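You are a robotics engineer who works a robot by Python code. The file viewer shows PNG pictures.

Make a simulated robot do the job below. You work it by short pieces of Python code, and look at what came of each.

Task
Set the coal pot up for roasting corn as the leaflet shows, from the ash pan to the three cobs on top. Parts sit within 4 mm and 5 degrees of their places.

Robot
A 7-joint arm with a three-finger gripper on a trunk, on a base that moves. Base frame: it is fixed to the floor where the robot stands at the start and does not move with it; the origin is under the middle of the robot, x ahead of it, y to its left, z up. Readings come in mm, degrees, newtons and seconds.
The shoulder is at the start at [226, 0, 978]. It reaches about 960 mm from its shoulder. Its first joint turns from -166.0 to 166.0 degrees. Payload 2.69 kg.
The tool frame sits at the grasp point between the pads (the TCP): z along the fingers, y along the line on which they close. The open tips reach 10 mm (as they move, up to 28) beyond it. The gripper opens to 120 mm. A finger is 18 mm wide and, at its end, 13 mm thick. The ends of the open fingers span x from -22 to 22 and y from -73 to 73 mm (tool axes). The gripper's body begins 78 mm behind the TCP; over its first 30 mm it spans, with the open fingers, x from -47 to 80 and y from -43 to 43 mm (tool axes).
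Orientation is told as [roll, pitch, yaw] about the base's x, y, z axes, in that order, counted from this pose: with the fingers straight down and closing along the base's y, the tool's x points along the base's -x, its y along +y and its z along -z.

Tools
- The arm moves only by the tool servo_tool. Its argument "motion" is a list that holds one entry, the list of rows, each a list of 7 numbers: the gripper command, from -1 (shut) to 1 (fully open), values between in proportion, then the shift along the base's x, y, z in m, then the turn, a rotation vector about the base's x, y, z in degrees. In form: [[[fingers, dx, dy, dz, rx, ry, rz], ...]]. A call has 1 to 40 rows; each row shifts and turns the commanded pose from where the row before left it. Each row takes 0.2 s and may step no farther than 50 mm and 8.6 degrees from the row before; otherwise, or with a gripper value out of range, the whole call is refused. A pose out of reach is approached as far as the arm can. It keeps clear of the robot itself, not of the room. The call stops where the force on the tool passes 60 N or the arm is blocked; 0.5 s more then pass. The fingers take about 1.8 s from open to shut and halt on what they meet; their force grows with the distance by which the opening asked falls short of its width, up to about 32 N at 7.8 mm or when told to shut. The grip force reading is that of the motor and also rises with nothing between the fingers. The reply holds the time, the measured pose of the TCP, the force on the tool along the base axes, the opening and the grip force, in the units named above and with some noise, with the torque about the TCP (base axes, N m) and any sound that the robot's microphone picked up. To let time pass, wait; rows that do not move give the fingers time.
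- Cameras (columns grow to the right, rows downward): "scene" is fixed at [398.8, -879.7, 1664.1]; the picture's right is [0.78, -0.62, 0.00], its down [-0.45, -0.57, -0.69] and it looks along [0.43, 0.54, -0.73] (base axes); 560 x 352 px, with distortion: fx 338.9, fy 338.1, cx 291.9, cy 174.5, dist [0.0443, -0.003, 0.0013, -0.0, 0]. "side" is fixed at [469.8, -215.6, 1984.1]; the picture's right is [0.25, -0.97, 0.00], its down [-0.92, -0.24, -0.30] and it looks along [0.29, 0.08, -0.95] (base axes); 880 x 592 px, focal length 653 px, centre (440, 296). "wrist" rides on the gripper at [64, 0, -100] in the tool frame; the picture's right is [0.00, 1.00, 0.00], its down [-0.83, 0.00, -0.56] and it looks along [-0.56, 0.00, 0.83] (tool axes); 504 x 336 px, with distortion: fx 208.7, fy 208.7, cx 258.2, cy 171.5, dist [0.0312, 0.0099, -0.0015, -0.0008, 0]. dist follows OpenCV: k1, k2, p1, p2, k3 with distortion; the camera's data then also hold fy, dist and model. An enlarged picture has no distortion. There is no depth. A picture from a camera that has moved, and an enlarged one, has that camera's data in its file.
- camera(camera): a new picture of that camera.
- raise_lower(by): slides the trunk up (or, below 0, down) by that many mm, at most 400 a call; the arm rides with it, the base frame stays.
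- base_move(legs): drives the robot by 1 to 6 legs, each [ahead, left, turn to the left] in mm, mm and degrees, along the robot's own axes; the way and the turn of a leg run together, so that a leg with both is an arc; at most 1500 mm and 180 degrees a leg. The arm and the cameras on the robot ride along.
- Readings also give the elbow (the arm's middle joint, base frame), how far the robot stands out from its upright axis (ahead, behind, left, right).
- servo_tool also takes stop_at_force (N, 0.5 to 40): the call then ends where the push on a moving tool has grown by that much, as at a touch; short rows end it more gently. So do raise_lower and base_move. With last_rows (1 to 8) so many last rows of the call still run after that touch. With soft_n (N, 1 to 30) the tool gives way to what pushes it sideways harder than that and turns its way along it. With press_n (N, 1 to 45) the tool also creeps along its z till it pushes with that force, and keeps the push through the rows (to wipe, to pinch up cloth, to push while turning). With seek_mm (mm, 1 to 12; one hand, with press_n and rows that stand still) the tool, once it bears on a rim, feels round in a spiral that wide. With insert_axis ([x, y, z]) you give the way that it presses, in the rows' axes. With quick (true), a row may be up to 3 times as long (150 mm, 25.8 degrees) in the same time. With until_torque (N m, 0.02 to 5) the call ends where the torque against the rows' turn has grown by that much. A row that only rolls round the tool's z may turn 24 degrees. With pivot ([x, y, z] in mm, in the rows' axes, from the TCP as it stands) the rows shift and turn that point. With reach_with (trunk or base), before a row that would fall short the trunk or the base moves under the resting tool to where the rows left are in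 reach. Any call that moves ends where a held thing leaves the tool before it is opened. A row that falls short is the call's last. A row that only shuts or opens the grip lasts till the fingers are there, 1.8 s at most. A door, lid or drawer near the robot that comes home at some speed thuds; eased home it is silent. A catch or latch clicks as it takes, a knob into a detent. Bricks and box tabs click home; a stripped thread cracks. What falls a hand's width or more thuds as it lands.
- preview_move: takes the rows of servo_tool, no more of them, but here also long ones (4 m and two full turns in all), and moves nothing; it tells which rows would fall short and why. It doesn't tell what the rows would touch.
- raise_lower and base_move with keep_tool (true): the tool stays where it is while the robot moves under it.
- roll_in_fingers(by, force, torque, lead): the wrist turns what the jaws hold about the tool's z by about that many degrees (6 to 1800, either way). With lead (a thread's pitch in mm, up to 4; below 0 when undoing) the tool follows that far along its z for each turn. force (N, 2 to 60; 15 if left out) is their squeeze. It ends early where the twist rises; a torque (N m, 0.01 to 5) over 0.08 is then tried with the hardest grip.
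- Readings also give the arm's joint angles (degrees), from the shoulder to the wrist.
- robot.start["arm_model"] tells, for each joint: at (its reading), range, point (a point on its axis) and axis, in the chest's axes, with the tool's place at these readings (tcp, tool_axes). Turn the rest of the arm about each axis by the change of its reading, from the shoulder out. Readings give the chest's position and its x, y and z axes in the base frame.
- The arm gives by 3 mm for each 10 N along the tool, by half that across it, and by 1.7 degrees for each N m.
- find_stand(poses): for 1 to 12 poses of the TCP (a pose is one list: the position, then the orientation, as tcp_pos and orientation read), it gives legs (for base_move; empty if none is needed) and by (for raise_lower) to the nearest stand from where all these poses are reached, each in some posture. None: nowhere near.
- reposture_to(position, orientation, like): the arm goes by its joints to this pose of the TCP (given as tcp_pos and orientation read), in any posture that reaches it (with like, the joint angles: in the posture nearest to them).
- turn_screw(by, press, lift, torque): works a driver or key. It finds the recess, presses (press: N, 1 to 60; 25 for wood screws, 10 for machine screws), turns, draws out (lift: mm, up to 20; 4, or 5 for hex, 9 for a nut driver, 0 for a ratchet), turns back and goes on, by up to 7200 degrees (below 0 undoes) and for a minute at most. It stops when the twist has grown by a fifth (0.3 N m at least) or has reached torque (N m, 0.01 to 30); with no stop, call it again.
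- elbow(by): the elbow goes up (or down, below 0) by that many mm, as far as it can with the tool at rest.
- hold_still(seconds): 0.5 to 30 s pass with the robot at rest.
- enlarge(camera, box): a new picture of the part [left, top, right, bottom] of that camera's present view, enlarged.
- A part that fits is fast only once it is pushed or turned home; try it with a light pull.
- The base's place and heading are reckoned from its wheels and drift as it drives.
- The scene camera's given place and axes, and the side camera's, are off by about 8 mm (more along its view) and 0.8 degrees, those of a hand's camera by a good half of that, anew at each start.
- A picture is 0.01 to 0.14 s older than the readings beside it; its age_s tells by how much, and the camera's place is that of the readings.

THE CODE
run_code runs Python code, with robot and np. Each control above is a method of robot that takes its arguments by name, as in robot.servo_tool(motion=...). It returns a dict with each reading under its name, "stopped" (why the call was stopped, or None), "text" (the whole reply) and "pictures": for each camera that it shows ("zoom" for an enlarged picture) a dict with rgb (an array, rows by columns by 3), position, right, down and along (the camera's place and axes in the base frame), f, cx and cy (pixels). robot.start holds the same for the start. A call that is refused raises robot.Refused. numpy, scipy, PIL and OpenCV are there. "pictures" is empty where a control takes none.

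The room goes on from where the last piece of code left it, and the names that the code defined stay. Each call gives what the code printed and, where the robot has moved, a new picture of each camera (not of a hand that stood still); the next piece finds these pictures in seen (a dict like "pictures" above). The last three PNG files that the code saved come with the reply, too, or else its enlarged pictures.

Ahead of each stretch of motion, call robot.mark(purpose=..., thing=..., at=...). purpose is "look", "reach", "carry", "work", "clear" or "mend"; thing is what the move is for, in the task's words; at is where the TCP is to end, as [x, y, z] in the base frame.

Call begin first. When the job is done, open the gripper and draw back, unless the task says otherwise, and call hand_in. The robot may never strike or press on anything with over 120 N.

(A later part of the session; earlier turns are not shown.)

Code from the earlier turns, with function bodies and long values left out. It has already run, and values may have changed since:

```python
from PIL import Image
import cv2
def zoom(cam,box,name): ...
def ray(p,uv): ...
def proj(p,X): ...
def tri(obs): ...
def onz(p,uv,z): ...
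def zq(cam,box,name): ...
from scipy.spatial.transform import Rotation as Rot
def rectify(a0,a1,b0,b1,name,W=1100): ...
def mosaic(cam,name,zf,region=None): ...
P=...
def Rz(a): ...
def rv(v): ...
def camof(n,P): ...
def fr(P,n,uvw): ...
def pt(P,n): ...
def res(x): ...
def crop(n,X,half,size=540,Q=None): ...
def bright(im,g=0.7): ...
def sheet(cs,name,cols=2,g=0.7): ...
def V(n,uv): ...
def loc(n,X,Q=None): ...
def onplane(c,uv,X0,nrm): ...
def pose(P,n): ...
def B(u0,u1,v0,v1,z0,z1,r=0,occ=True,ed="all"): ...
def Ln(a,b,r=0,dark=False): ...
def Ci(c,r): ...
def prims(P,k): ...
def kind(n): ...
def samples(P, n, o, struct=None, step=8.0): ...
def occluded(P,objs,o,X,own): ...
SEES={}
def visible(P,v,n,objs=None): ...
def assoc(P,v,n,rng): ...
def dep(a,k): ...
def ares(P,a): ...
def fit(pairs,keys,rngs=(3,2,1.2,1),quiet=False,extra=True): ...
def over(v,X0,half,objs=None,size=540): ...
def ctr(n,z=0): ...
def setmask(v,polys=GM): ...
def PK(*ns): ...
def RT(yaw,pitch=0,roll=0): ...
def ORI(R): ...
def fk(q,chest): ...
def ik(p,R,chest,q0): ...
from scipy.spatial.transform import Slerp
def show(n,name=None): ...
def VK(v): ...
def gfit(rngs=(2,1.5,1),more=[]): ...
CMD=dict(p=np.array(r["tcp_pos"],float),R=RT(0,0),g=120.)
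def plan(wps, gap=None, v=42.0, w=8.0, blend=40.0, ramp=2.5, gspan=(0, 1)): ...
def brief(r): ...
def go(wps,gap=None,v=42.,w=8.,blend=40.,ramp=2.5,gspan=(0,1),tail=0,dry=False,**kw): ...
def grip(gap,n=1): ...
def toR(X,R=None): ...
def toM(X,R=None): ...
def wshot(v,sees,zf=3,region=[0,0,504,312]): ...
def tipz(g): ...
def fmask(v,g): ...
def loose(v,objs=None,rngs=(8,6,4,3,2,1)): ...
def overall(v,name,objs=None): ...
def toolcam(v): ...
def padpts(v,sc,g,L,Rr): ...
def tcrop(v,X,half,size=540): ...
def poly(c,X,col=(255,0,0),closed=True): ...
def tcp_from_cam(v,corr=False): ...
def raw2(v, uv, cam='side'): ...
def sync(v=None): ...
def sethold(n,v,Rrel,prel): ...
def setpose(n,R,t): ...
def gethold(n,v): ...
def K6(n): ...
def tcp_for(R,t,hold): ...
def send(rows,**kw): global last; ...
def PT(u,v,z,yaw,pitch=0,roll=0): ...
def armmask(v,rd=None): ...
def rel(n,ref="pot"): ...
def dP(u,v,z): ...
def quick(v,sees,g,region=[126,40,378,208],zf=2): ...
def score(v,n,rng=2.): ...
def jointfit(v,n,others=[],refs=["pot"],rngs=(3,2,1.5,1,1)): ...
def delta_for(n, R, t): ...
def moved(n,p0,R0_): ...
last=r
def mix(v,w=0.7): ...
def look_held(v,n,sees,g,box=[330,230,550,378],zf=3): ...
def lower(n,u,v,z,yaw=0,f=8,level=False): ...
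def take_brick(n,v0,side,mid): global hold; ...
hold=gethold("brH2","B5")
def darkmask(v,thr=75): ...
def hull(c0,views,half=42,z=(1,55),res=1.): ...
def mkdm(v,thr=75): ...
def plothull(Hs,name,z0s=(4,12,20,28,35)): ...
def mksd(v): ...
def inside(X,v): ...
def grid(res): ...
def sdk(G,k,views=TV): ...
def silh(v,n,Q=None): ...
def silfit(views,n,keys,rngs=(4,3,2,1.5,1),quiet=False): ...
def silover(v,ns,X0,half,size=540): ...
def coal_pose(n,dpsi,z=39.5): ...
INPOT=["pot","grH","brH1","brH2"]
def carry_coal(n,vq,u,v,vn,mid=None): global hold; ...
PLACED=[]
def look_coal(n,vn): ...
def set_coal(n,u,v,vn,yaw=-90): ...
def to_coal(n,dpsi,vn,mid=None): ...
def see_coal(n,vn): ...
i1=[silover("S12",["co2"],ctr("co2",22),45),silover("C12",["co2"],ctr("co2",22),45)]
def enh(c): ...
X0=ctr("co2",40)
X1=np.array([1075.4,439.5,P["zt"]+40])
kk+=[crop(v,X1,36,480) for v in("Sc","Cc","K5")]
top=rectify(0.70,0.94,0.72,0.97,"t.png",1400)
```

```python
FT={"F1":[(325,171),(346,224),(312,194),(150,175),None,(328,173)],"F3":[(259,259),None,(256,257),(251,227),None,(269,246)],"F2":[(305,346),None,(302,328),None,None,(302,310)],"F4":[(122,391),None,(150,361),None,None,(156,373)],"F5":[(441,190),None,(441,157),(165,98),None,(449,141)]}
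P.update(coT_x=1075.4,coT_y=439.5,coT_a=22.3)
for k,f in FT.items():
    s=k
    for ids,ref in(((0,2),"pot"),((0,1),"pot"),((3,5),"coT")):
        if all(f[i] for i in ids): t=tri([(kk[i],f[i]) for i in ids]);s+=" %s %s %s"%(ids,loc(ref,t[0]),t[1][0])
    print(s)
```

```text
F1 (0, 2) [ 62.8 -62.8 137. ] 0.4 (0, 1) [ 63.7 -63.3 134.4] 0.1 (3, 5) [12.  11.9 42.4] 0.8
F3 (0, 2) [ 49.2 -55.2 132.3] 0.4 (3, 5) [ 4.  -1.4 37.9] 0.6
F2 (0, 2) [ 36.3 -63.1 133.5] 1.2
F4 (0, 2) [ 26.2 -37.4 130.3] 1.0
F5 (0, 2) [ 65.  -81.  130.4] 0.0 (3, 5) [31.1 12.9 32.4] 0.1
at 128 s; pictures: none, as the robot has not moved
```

```python
setpose("co2",Rz(P["pot_a"]-89.5),fr(P,"pot",[51.6,-52.4,93]))
UF,UN,VR,VL,KY,KB=48.2,-46.0,-52.6,54.4,-88.5,2.3
def down_coal(n,dpsi,vprev,vn):
    mix(vprev,.6);pg,Rg=coal_pose(n,dpsi);go([(pg,Rg)],v=20);return see_coal(n,vn)
def carry_coal(n,vq,u,v,vn,mid=None):
    global hold
    hold=gethold(n,vq);grip(0)
    if not 42<last["finger_gap"]<60: return False
    w=vq+"h";wshot(w,["tb"],zf=2,region=[126,60,378,228]);fmask(w,last["finger_gap"]);silfit([w],n,PK(n));hold=gethold(n,w);print("hold",hold[1],Rot.from_matrix(hold[0]).as_euler("xyz",degrees=True))
    tg=tcp_for(Rz(P["pot_a"]+KY),fr(P,"pot",[u,v,128]),hold)
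    robot.mark(purpose="carry",thing="coal",at=(tg[0]-[0,0,34]).tolist())
    sl=Slerp([0,1],Rot.from_matrix([CMD["R"],tg[1]]));p0=CMD["p"];m=p0+(tg[0]-p0)*.55;m[2]=958;e=tg[0].copy();e[2]=958
    go([(p0+[0,0,75],None),(m,sl(.65).as_matrix() if mid is None else mid),(e,tg[1]),tg],v=38,blend=30,tail=1)
    return look_coal(n,vn)<2.5
if down_coal("co3",-90,"K5","K6"): print(carry_coal("co3","K6",UN-KB,VR,"K7"))
```

```text
t 129.4 tcp [1075.0, 436.9, 758.0] ori [-0.3, 0.3, -67.7] F [1.0, -0.5, 0.2] M [0.0, 0.01, 0.0] gap 76.7 0.1 q [-0.7, 93.7, -94.6, 56.0, -83.9, 88.4, -56.5] stop None
    ["joints allow a turn about the tool's z of: [230.0, -110.0]"]
    meas-cum [978.32 257.72 797.63]
   cmd [1074.93  437.68  758.14] [  0.     0.   -67.75]
K6 1 tiles [505 332] {'position': np.float64(0.0), 'right': np.float64(0.0), 'down': np.float64(0.0), 'along': np.float64(0.0)} [416]
co3 n 109 score 0.58 co3_x=1076.4 co3_y=439.2 co3_a=22.7
[ 2.8  0.9 39.3] -90.34472353159262
at 129 s; pictures: scene, wrist, side, b.png
```

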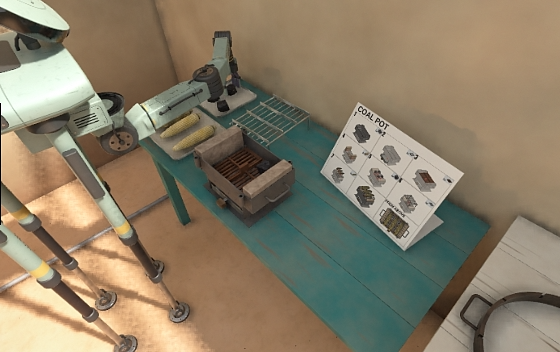

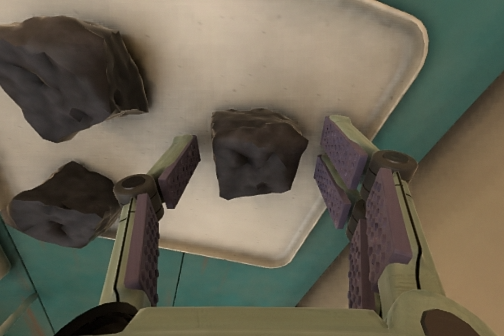

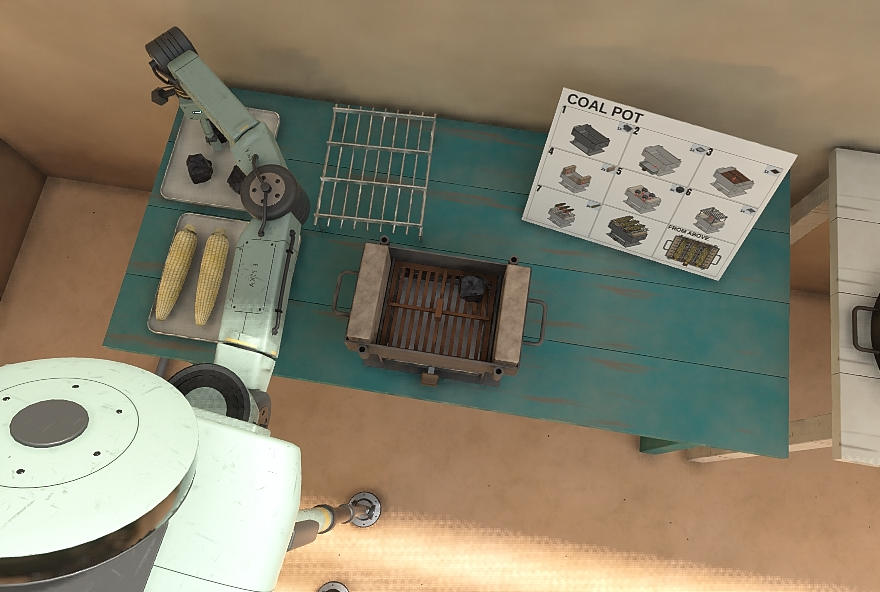

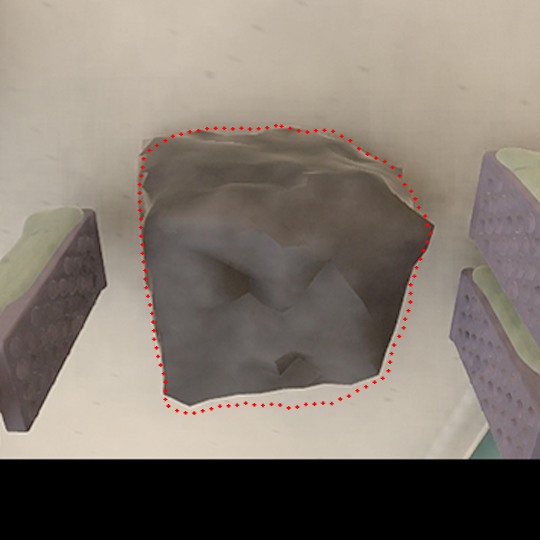

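```python
print(carry_coal("co3","K6",UN-KB,VR,"K7"))
```

```text
t 130.6 tcp [1076.6, 437.6, 757.3] ori [-0.6, 0.3, -67.8] F [0.5, 0.7, 2.7] M [-0.01, 0.04, -0.01] gap 53.7 30.9 q [-0.8, 93.7, -94.6, 55.7, -83.8, 88.6, -56.6] stop None
    ['mean force: [-0.06, 0.33, 0.92]', "joints allow a turn about the tool's z of: [230.0, -110.0]"]
    meas-cum [979.92 258.42 796.93]
K6h 1 tiles [506 333] {'position': np.float64(0.0), 'right': np.float64(0.0), 'down': np.float64(0.0), 'along': np.float64(0.0)} [415]
co3 n 70 score 0.50 co3_x=1078.6 co3_y=438.3 co3_a=24.8
hold [-1.8  -1.03 38.59] [179.74   0.46  87.55]
t 136.3 tcp [735.5, -193.6, 883.0] ori [-0.7, 0.2, -175.7] F [-0.7, 0.5, -0.7] M [-0.01, 0.0, 0.01] gap 53.3 28.4 q [112.6, 101.2, -74.5, 118.3, -72.0, 97.8, 3.4] stop None
    ["joints allow a turn about the tool's z of: [70.0, -180.0]"]
    meas-cum [978.48 260.43 795.53]
   cmd [ 735.27 -195.53  885.23] [  -0.48    0.24 -175.67]
K7 6 tiles [981 611] {'position': np.float64(1.1368683772161603e-13), 'right': np.float64(1.734723475976807e-18), 'down': np.float64(0.0), 'along': np.float64(0.0)} [422, 423, 422, 416]
n 214 med 0.26 K7_tx=1.31(0.6) K7_ty=0.18(0.5) K7_tz=0.88(0.3) K7_rx=0.01(0.1) K7_ry=0.06(0.2) K7_rz=0.05(0.1)
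co3 in pot [-47.9 -50.2 127.5] yaw -88.57 up-vector deg [ 0.19 -0.15]
coQ n 69 score 0.52 coQ_x=739.5 coQ_y=-190.7 coQ_a=-83.7
coQ in pot [-47.9 -50.6 127.5] yaw -89.15 up-vector deg [ 0.19 -0.15]
True
at 136 s; pictures: scene, wrist, side, a.png
```

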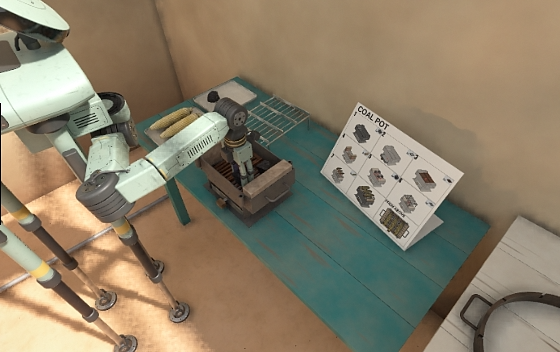

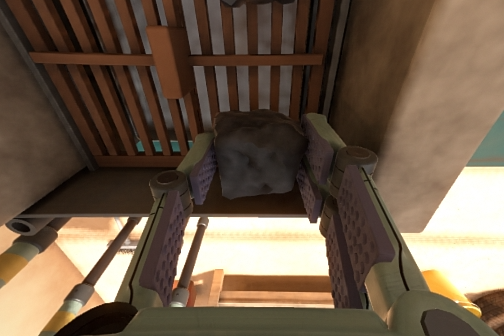

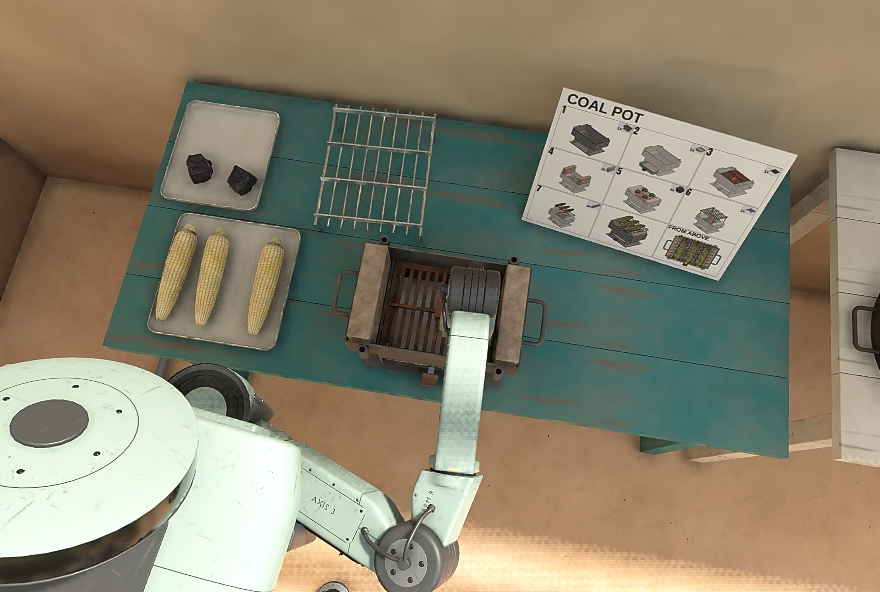

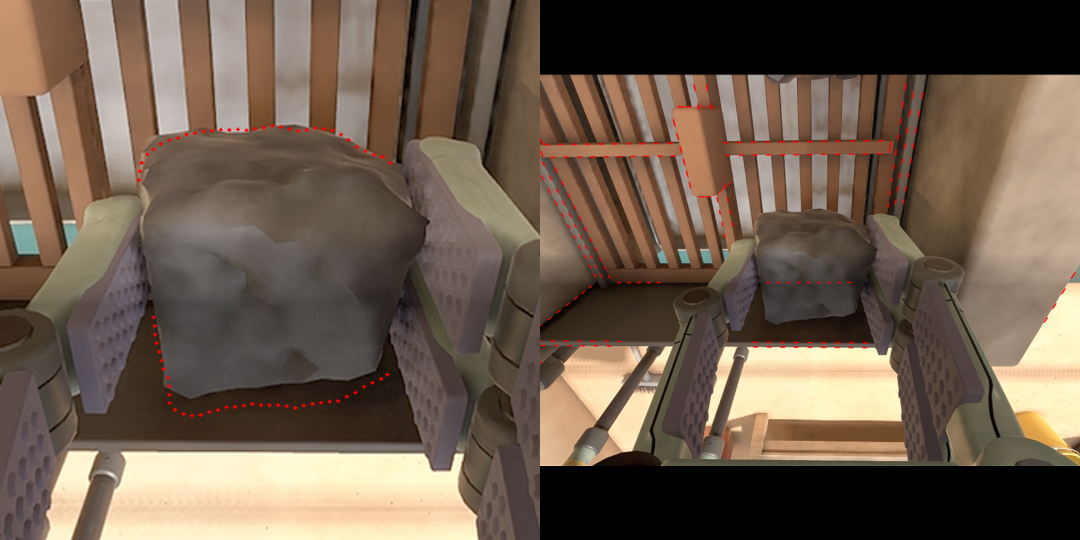

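```python
def set_coal(n,u,v,vn,yaw=KY):
    lower(n,u,v,91.5,yaw=yaw,f=3.5)
    e=look_coal(n,vn);d=loc("pot",ctr(n))
    ok=e<2.5 and d[2]<96.5 and abs(d[0]-u)<2.5 and abs(d[1]-v)<2.5
    if ok:
        robot.mark(purpose="clear",thing="coal",at=(CMD["p"]+[0,0,40]).tolist());grip(last["finger_gap"]+11);PLACED.append(n)
    return ok
if set_coal("co3",UN-KB,VR,"K8"):
    wshot("K9",INPOT,zf=2);fmask("K9",64)
    for k in VK("K9"): P[k]=P[k.replace("K9","K8")]
    sheet([silover("K8",["co3"],ctr("co3",22),55),silover("K9",["co3"],ctr("co3",22),55)],"b.png",2,1)
```

```text
t 138.8 tcp [735.8, -196.8, 852.0] ori [-0.7, 0.2, -175.7] F [0.3, 0.1, 0.2] M [0.01, 0.03, 0.02] gap 53.3 28.0 q [113.0, 98.9, -78.1, 119.7, -75.6, 95.5, 3.4] stop stopped in row 10: the force on the tool changed by as much as was asked; the commanded pose now lies on the row's line, as far along as the tool got
    ["joints allow a turn about the tool's z of: [110.0, -170.0]", "stopped in row 10: the force on the tool changed by as much as was asked; the commanded pose now lies on the row's line, as far along as the tool got"]
    meas-cum [979.   259.65 800.54]
K8 6 tiles [981 611] {'position': np.float64(1.1368683772161603e-13), 'right': np.float64(1.734723475976807e-18), 'down': np.float64(1.1102230246251565e-16), 'along': np.float64(1.1102230246251565e-16)} [422, 423, 422, 416]
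n 153 med 0.27 K8_tx=0.94(0.6) K8_ty=1.49(0.4) K8_tz=0.72(0.4) K8_rx=0.01(0.1) K8_ry=-0.09(0.3) K8_rz=-0.04(0.1)
co3 in pot [-48.7 -53.   95.3] yaw -88.6 up-vector deg [ 0.07 -0.2 ]
coQ n 68 score 0.62 coQ_x=739.2 coQ_y=-193.2 coQ_a=-83.3
coQ in pot [-48.4 -53.   95.3] yaw -88.82 up-vector deg [ 0.07 -0.2 ]
t 139.6 tcp [735.8, -196.8, 852.0] ori [-0.7, 0.2, -175.7] F [0.6, 0.0, -0.7] M [0.02, -0.02, 0.01] gap 64.4 0.1 q [113.0, 98.9, -78.1, 119.7, -75.6, 95.5, 3.4] stop None
    ['mean force: [-0.07, 0.13, -0.11]', "joints allow a turn about the tool's z of: [110.0, -170.0]"]
    meas-cum [979.   259.65 800.54]
K9 6 tiles [981 611] {'position': np.float64(1.1368683772161603e-13), 'right': np.float64(1.734723475976807e-18), 'down': np.float64(1.1102230246251565e-16), 'along': np.float64(1.1102230246251565e-16)} [422, 423, 422, 416]
at 140 s; pictures: scene, wrist, side, a.png, b.png
```

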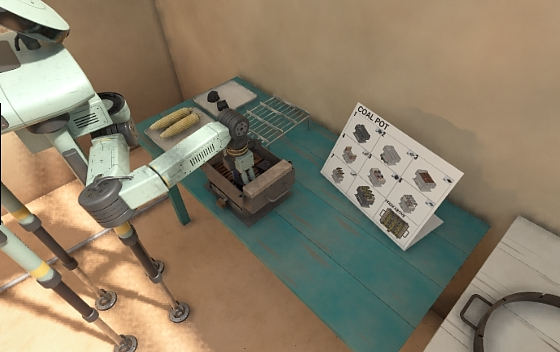

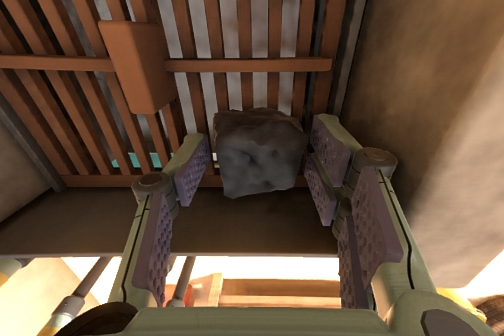

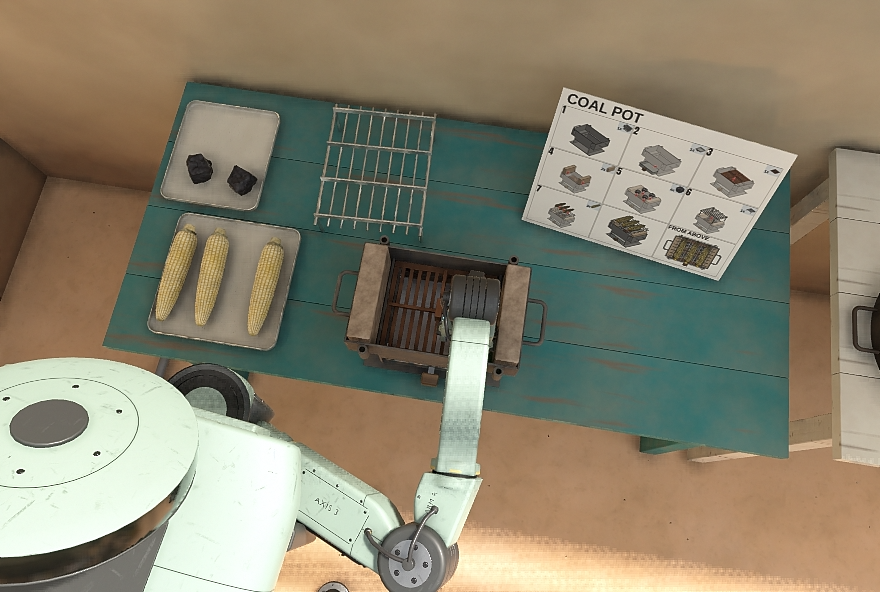

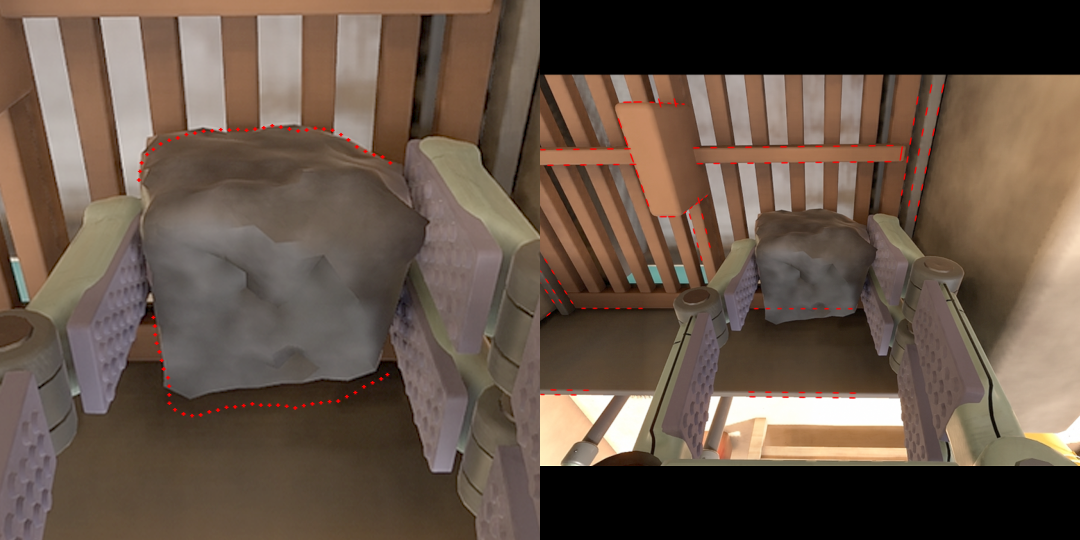

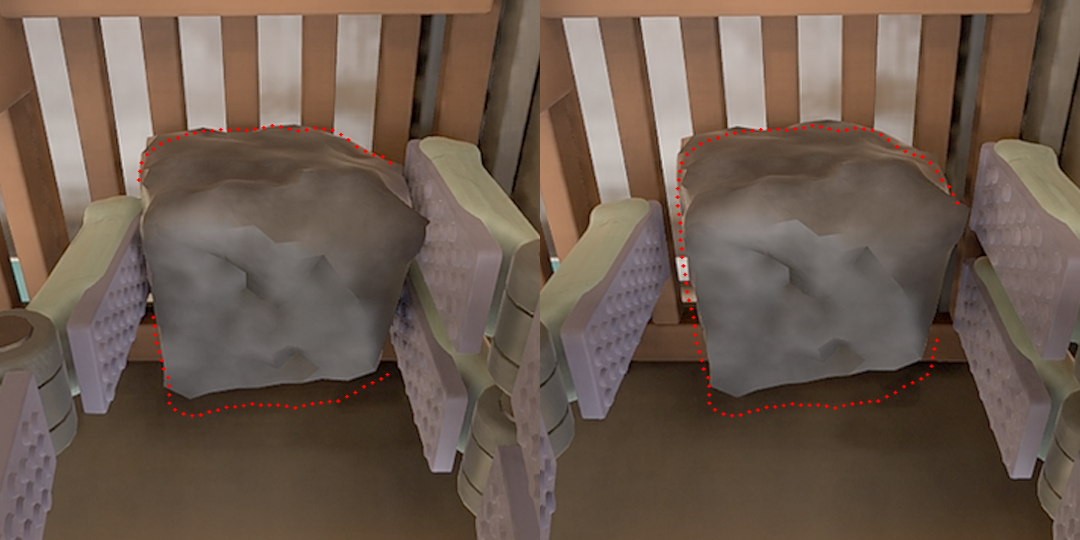

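```python
mix("K8",1.);pg,Rg=PT(50.5,-54.0,131.5,-179.5)
robot.mark(purpose="mend",thing="coal",at=PT(47.2,-54,131.5,0)[0].tolist())
go([(CMD["p"]+[3,0,36],None),(pg+[-3,0,38],Rg),(pg,Rg)],gap=66,v=22,blend=14)
P["coS_x"]=0
wshot("K10",INPOT,zf=2);fmask("K10",66);loose("K10",rngs=(3,2,1,1));a,b=tcp_from_cam("K10",True);print(loc("pot",a),ORI(b))
sheet([silover("K10",["co2"],ctr("co2",22),55),over("K10",ctr("co2",22),130)],"a.png",2,1)
mosaic("scene","C13",6,[205,140,298,198]);SEES["C13"]=INPOT;armmask("C13")
setpose("co3",Rz(P["pot_a"]-87),fr(P,"pot",[-46,-53,93]));silfit(["C13"],"co3",PK("co3"),(2,1.5,1));rel("co3")
sheet([silover("C13",["co3"],ctr("co3",22),55)],"b.png",1,1)
```

```text
t 141.9 tcp [832.4, -189.5, 850.4] ori [-0.2, 0.2, -174.1] F [0.0, 0.2, 0.0] M [-0.01, 0.03, 0.0] gap 64.4 0.1 q [97.1, 100.9, -82.1, 108.4, -77.1, 93.7, 5.8] stop None
    ["joints allow a turn about the tool's z of: [130.0, -180.0]"]
    meas-cum [978.5  257.51 801.33]
   cmd [ 832.04 -186.62  850.14] [   0.      0.   -174.22]
K10 6 tiles [981 611] {'position': np.float64(2.842170943040401e-14), 'right': np.float64(1.1102230246251565e-16), 'down': np.float64(0.0), 'along': np.float64(6.938893903907228e-18)} [422, 423, 422, 416]
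n 215 med 0.26 K10_tx=-0.15(0.2) K10_ty=0.61(0.6) K10_tz=1.16(0.3) K10_rx=-0.04(0.1) K10_ry=0.19(0.1) K10_rz=-0.02(0.1)
[ 50.4 -55.9 132.2] [  -0.07    0.07 -173.91]
C13 1 tiles [567 354] {'position': np.float64(0.0), 'right': np.float64(0.0), 'down': np.float64(0.0), 'along': np.float64(0.0)} [2006]
co3 n 39 score 0.97 co3_x=741.3 co3_y=-193.4 co3_a=-80.8
co3 in pot [-46.4 -53.4  93. ] yaw -86.27 up-vector deg [0. 0.]
at 142 s; pictures: scene, wrist, side, a.png, b.png
```

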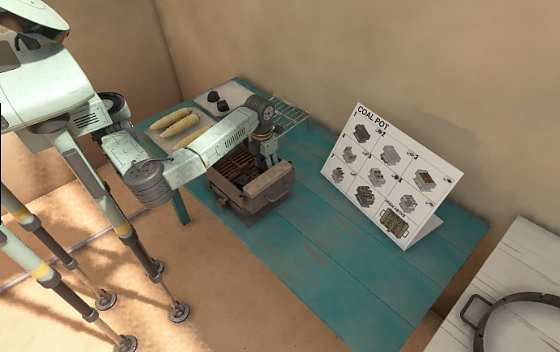

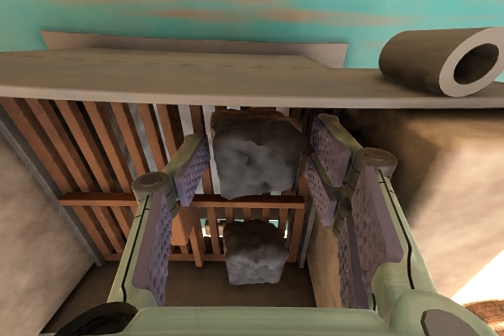

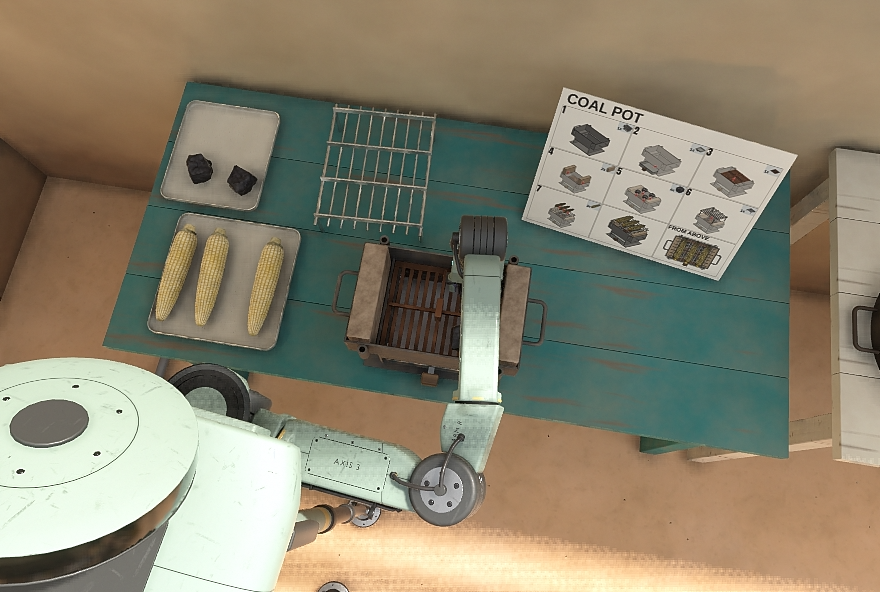

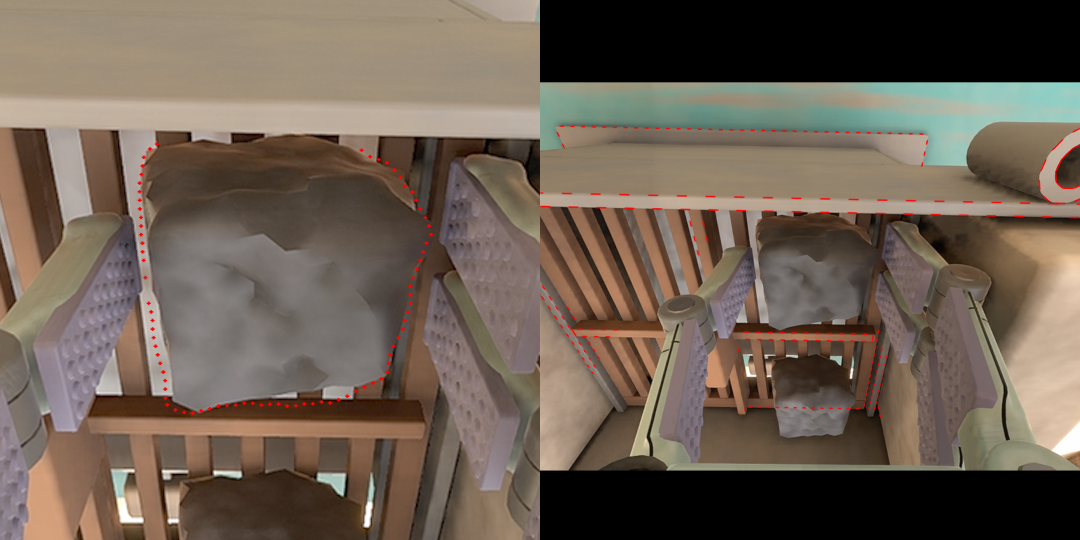

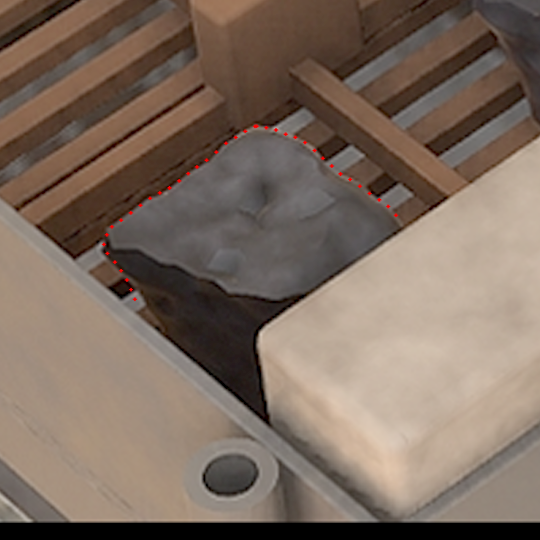

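```python
def row(g,d): return [g/60-1]+(np.array(d)/1000).tolist()+[0,0,0]
send([row(58,dP(0,1.6,0)),row(0,[0,0,0])]);m0=np.array(last["tcp_pos"])
send([row(0,dP(-.8,0,2)),row(0,dP(-1.7,0,0)),row(0,dP(-.8,0,-2)),row(0,[0,0,0])]);print((np.array(last["tcp_pos"])-m0)@Rz(5.3))
CMD["p"]=CMD["p"]+dP(-3.3,1.6,0);CMD["g"]=0
wshot("K11",INPOT,zf=2);fmask("K11",53);loose("K11",rngs=(3,2,1,1));a,b=tcp_from_cam("K11",True);d=loc("pot",a);print(d,ORI(b))
setpose("co2",Rz(P["pot_a"]-89),fr(P,"pot",[48.2,-52.6,93]));sheet([silover("K11",["co2"],ctr("co2",22),55)],"a.png",1,1)
def check_coals(v):
    mosaic("side","S"+v,5,[350,240,526,358]);SEES["S"+v]=INPOT;armmask("S"+v);mosaic("scene","C"+v,6,[205,140,298,198]);SEES["C"+v]=INPOT;armmask("C"+v)
    for n in PLACED: silfit(["S"+v,"C"+v],n,PK(n),(2,1.5,1));rel(n)
    sheet([silover(k+v,PLACED,ctr("pot",120),105,700) for k in"SC"],"c.png",2,1)
if abs(d[0]-47.1)<1.8:
    robot.mark(purpose="clear",thing="coal",at=(CMD["p"]+[0,0,90]).tolist());grip(64)
    print(to_coal("co1",-90,"K12"));check_coals("14")
```

```text
t 143.1 tcp [832.0, -188.2, 851.5] ori [-0.2, 0.4, -174.2] F [0.7, 0.3, 2.1] M [0.08, -0.03, 0.01] gap 54.1 31.4 q [97.2, 100.9, -81.9, 108.7, -76.9, 93.6, 6.1] stop None
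    ["joints allow a turn about the tool's z of: [120.0, -180.0]"]
    meas-cum [978.25 257.22 802.43]
t 144.0 tcp [828.5, -186.5, 852.5] ori [-0.3, 0.5, -174.2] F [1.3, 1.0, 4.7] M [0.18, -0.01, -0.05] gap 52.8 27.5 q [97.7, 100.9, -81.6, 109.1, -76.7, 93.7, 6.0] stop None
    ["joints allow a turn about the tool's z of: [120.0, -180.0]"]
    meas-cum [978.03 259.22 803.43]
[-3.33  2.02  1.  ]
K11 6 tiles [981 611] {'position': np.float64(0.0), 'right': np.float64(0.0), 'down': np.float64(1.1102230246251565e-16), 'along': np.float64(0.0)} [422, 423, 422, 416]
n 188 med 0.42 K11_tx=0.37(0.2) K11_ty=1.43(0.6) K11_tz=0.07(0.3) K11_rx=-0.00(0.1) K11_ry=0.12(0.1) K11_rz=0.05(0.1)
[ 47.5 -52.8 134.4] [  -0.25    0.32 -173.9 ]
t 145.2 tcp [828.4, -186.5, 852.6] ori [-0.4, 0.6, -174.2] F [0.0, 0.0, 0.3] M [0.03, 0.0, 0.04] gap 64.2 0.2 q [97.7, 100.9, -81.6, 109.1, -76.6, 93.7, 6.1] stop None
    ['mean force: [0.05, -0.07, 0.32]', "joints allow a turn about the tool's z of: [120.0, -180.0]"]
    meas-cum [977.93 259.22 803.53]
t 150.0 tcp [976.0, 438.7, 808.4] ori [-0.3, 0.0, -59.5] F [0.3, 0.4, -0.4] M [0.0, 0.01, 0.05] gap 75.7 0.1 q [8.4, 99.2, -91.1, 83.1, -80.6, 90.1, -46.7] stop None
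    ["joints allow a turn about the tool's z of: [230.0, -120.0]"]
    meas-cum [976.89 258.62 801.33]
   cmd [977.26 440.48 808.14] [  0.     0.   -59.48]
K12 1 tiles [505 332] {'position': np.float64(0.0), 'right': np.float64(0.0), 'down': np.float64(0.0), 'along': np.float64(0.0)} [416]
co1 n 105 score 0.65 co1_x=981.4 co1_y=443.5 co1_a=31.2
[-2.  -1.  88.2] -90.50492038218998
True
S14 1 tiles [879 591] {'position': np.float64(0.0), 'right': np.float64(0.0), 'down': np.float64(0.0), 'along': np.float64(0.0)} [3267]
C14 1 tiles [567 354] {'position': np.float64(0.0), 'right': np.float64(0.0), 'down': np.float64(0.0), 'along': np.float64(0.0)} [2006]
co2 n 126 score 0.76 co2_x=836.2 co2_y=-183.2 co2_a=-79.7
co2 in pot [ 49.1 -52.4  93. ] yaw -85.17 up-vector deg [0. 0.]
co3 n 123 score 0.93 co3_x=741.0 co3_y=-192.7 co3_a=-81.5
co3 in pot [-46.6 -52.7  93. ] yaw -86.99 up-vector deg [0. 0.]
at 150 s; pictures: scene, wrist, side, a.png, b.png, c.png
```

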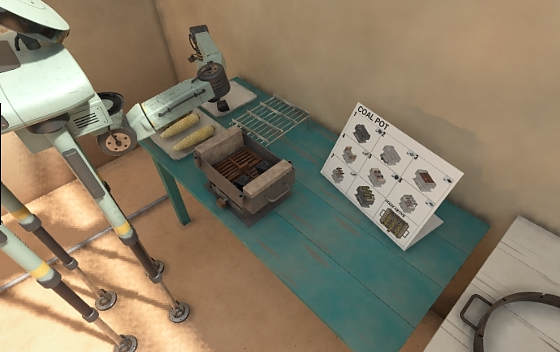

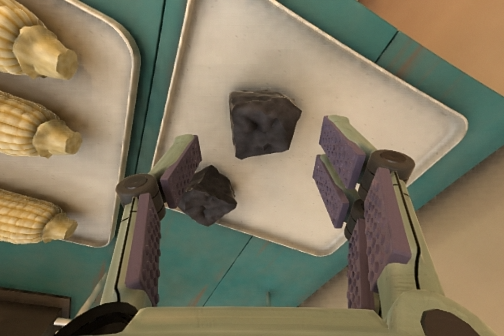

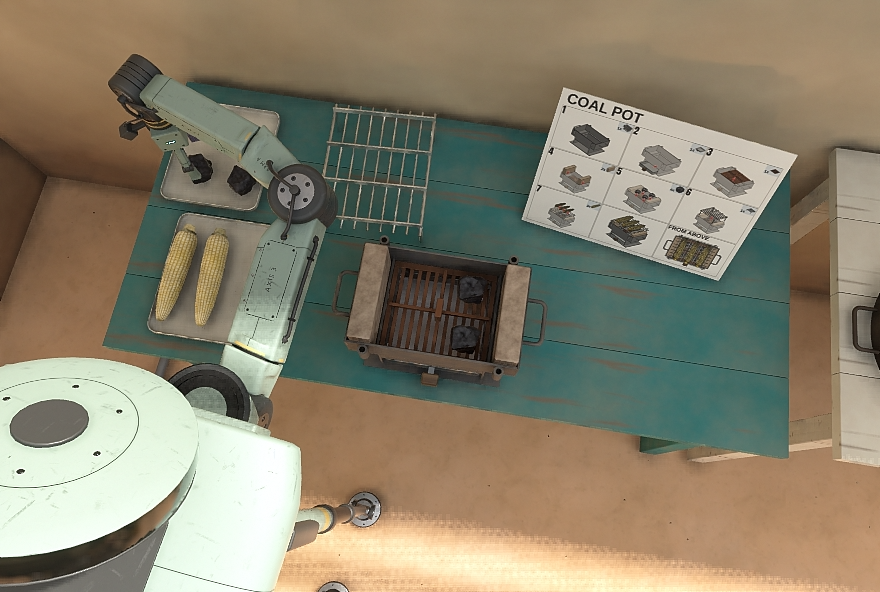

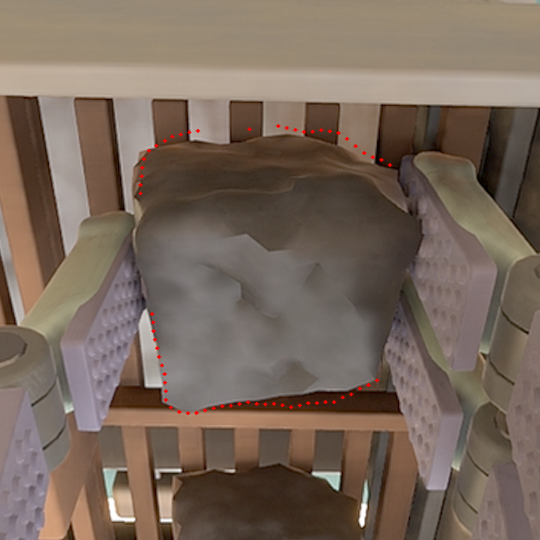

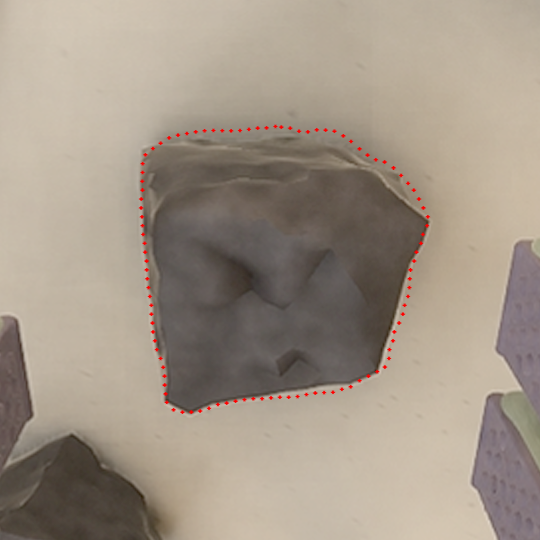

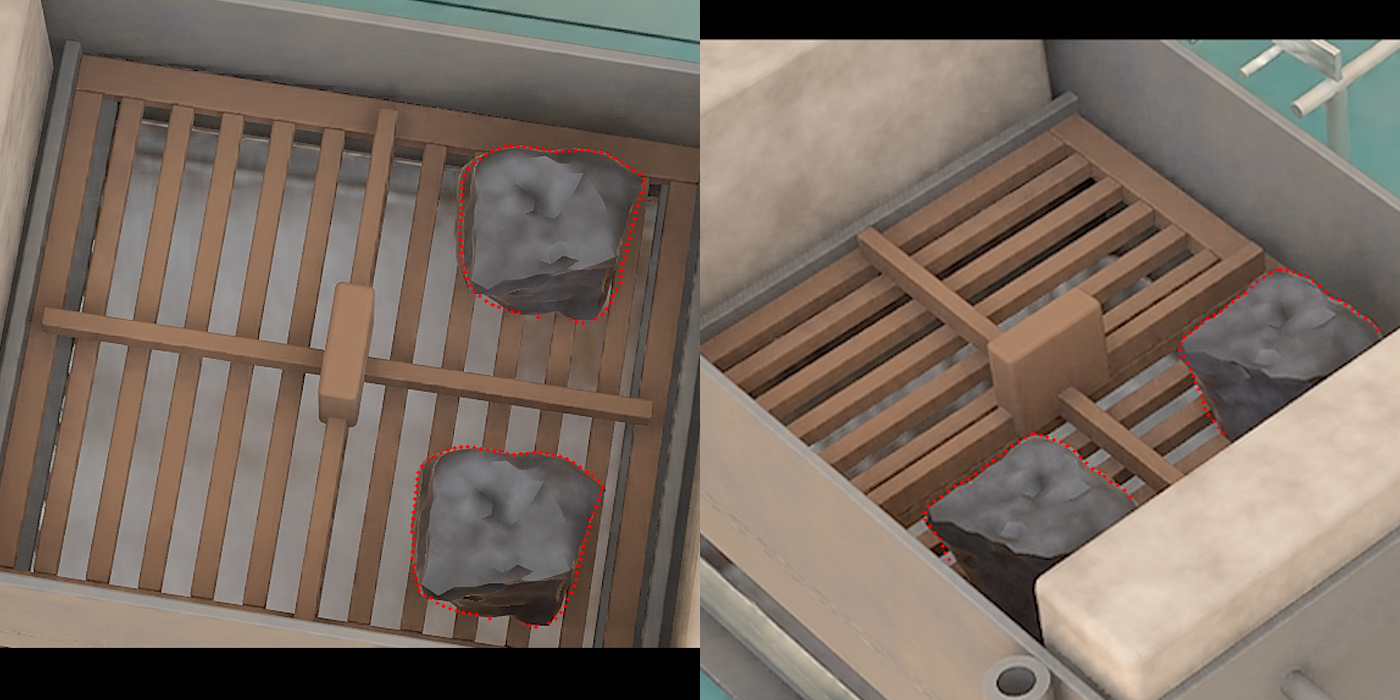

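```python
def see_coal(n,vn):
    wshot(vn,["tb"],zf=2,region=[126,50,378,218]);fmask(vn,last["finger_gap"])
    sc=silfit([vn],n,PK(n));a,b=tcp_from_cam(vn,True);d=loc(n,a);print(d,ORI(b)[2]-P[n+"_a"])
    sheet([silover(vn,[n],ctr(n,22),55)],"b.png",1,1);return sc>.48 and np.abs(d[:2]).max()<6
if down_coal("co1",-90,"K12","K13"): print(carry_coal("co1","K13",UN-KB,VL,"K14"))
```

```text
t 151.3 tcp [978.4, 439.0, 757.9] ori [-0.1, 0.0, -59.0] F [0.2, 0.7, 1.9] M [0.01, -0.02, 0.0] gap 75.7 0.1 q [8.1, 95.6, -94.4, 83.2, -83.8, 86.4, -47.1] stop None
    ["joints allow a turn about the tool's z of: [220.0, -120.0]"]
    meas-cum [977.4  257.03 800.07]
   cmd [978.94 441.54 758.14] [  0.     0.   -59.02]
K13 1 tiles [505 332] {'position': np.float64(0.0), 'right': np.float64(0.0), 'down': np.float64(0.0), 'along': np.float64(0.0)} [416]
co1 n 110 score 0.56 co1_x=981.3 co1_y=442.2 co1_a=31.4
[ 1.1 -0.4 38.6] -90.2265595190266
t 152.7 tcp [978.0, 439.3, 759.9] ori [-0.1, 0.1, -59.0] F [1.1, 1.4, 2.3] M [-0.05, 0.06, 0.0] gap 54.1 29.3 q [8.1, 95.6, -94.3, 83.1, -83.7, 86.6, -47.1] stop None
    ['mean force: [-0.15, 0.15, 0.87]', "joints allow a turn about the tool's z of: [220.0, -120.0]"]
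    meas-cum [977.   257.33 802.07]
K13h 1 tiles [506 333] {'position': np.float64(0.0), 'right': np.float64(0.0), 'down': np.float64(0.0), 'along': np.float64(0.0)} [415]
co1 n 70 score 0.57 co1_x=980.9 co1_y=442.5 co1_a=32.4
hold [ 0.21 -1.47 40.02] [179.96   0.13  88.67]
t 157.7 tcp [725.4, -89.9, 886.3] ori [-0.2, 0.4, -174.5] F [0.1, 0.9, -0.4] M [0.01, 0.02, -0.02] gap 52.6 26.4 q [110.9, 101.3, -68.7, 133.3, -66.9, 96.6, 19.7] stop None
    ["joints allow a turn about the tool's z of: [50.0, -190.0]"]
    meas-cum [979.74 259.02 799.95]
   cmd [723.6  -89.34 886.66] [  -0.13    0.04 -174.55]
K14 6 tiles [981 611] {'position': np.float64(1.4210854715202004e-14), 'right': np.float64(1.3877787807814457e-17), 'down': np.float64(0.0), 'along': np.float64(0.0)} [422, 423, 422, 416]
n 170 med 0.29 K14_tx=-0.94(0.6) K14_ty=0.93(0.5) K14_tz=0.26(0.3) K14_rx=0.11(0.1) K14_ry=0.12(0.2) K14_rz=0.00(0.1)
co1 in pot [-46.7  55.  128.6] yaw -88.43 up-vector deg [-0.23 -0.16]
coQ n 68 score 0.50 coQ_x=730.0 coQ_y=-85.3 coQ_a=-83.2
coQ in pot [-47.3  55.3 128.6] yaw -88.66 up-vector deg [-0.23 -0.16]
True
at 158 s; pictures: scene, wrist, side, b.png, a.png
```

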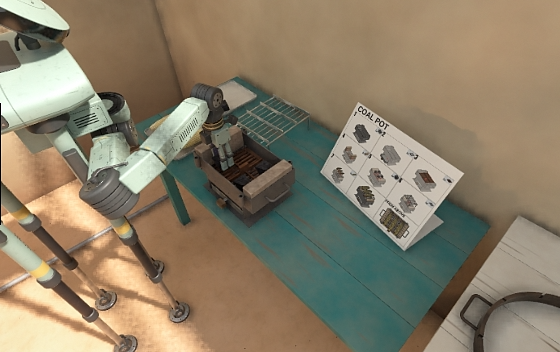

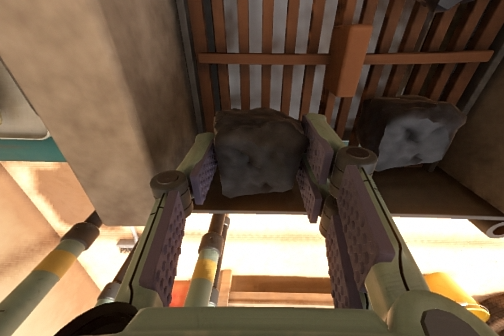

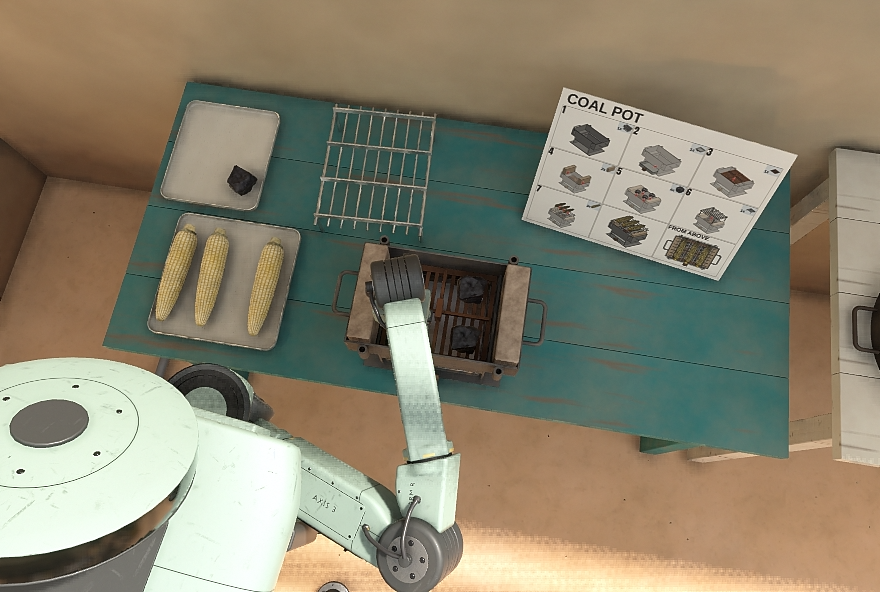

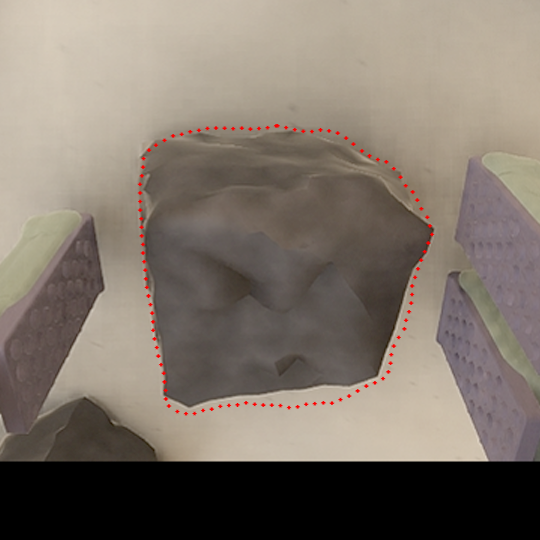

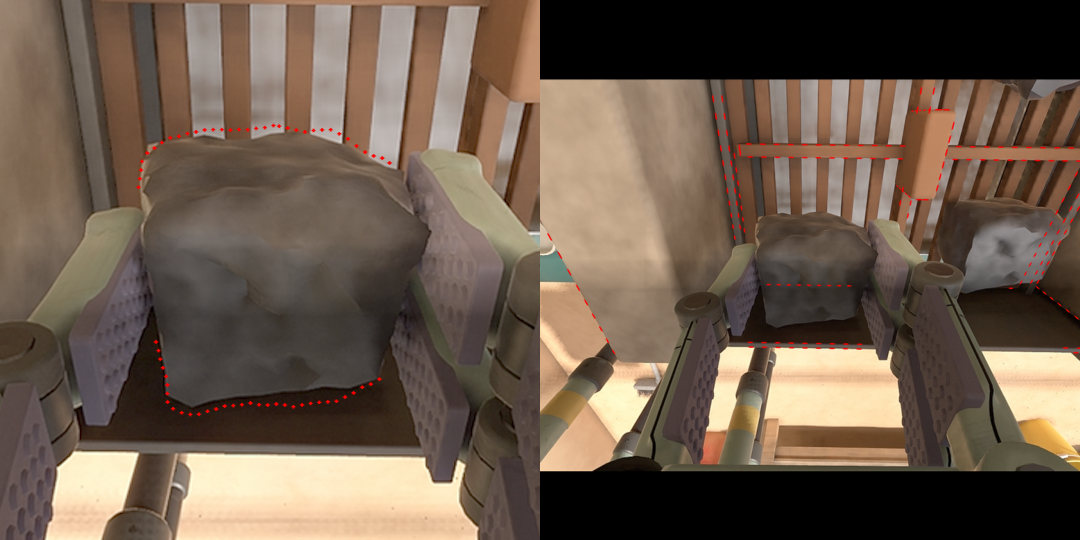

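```python
if set_coal("co1",UN-1.5,VL,"K15"):
    pg,Rg=coal_pose("co0",-88);p0=CMD["p"];e=p0.copy();e[2]=945;m=p0+(pg-p0)*.4;m[2]=945;sl=Slerp([0,1],Rot.from_matrix([CMD["R"],Rg]))
    go([(e,None),(m,sl(.25).as_matrix()),(pg+[0,0,85],Rg),(pg,Rg)],gap=76,gspan=(.35,.7),blend=25,dry=True);
```

```text
t 160.5 tcp [723.2, -91.6, 852.9] ori [-0.4, 0.4, -174.5] F [0.0, 0.3, 0.7] M [0.03, -0.01, -0.03] gap 52.6 26.6 q [111.6, 99.0, -73.5, 135.4, -71.7, 94.4, 19.6] stop stopped in row 12: the force on the tool changed by as much as was asked; the commanded pose now lies on the row's line, as far along as the tool got
    ["joints allow a turn about the tool's z of: [80.0, -190.0]", "stopped in row 12: the force on the tool changed by as much as was asked; the commanded pose now lies on the row's line, as far along as the tool got"]
    meas-cum [978.32 258.03 803.66]
K15 6 tiles [981 611] {'position': np.float64(1.4210854715202004e-14), 'right': np.float64(8.673617379884035e-19), 'down': np.float64(1.1102230246251565e-16), 'along': np.float64(1.1102230246251565e-16)} [422, 423, 422, 416]
n 106 med 0.37 K15_tx=1.20(0.7) K15_ty=0.31(0.7) K15_tz=0.12(0.5) K15_rx=0.14(0.3) K15_ry=0.11(0.4) K15_rz=0.01(0.1)
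co1 in pot [-48.7  53.   94.5] yaw -88.45 up-vector deg [-0.19 -0.26]
coQ n 67 score 0.64 coQ_x=728.2 coQ_y=-87.7 coQ_a=-82.7
coQ in pot [-49.3  53.1  94.5] yaw -88.21 up-vector deg [-0.18 -0.26]
t 161.0 tcp [723.2, -91.7, 852.8] ori [-0.4, 0.4, -174.5] F [-0.1, 0.0, -1.0] M [0.03, -0.01, -0.02] gap 63.4 0.0 q [111.6, 99.0, -73.6, 135.4, -71.7, 94.4, 19.6] stop None
    ['mean force: [0.03, 0.36, 0.3]', "joints allow a turn about the tool's z of: [80.0, -190.0]"]
    meas-cum [978.32 257.93 803.56]
22 rows; every row is in reach
at 161 s; pictures: scene, wrist, side, a.png
```

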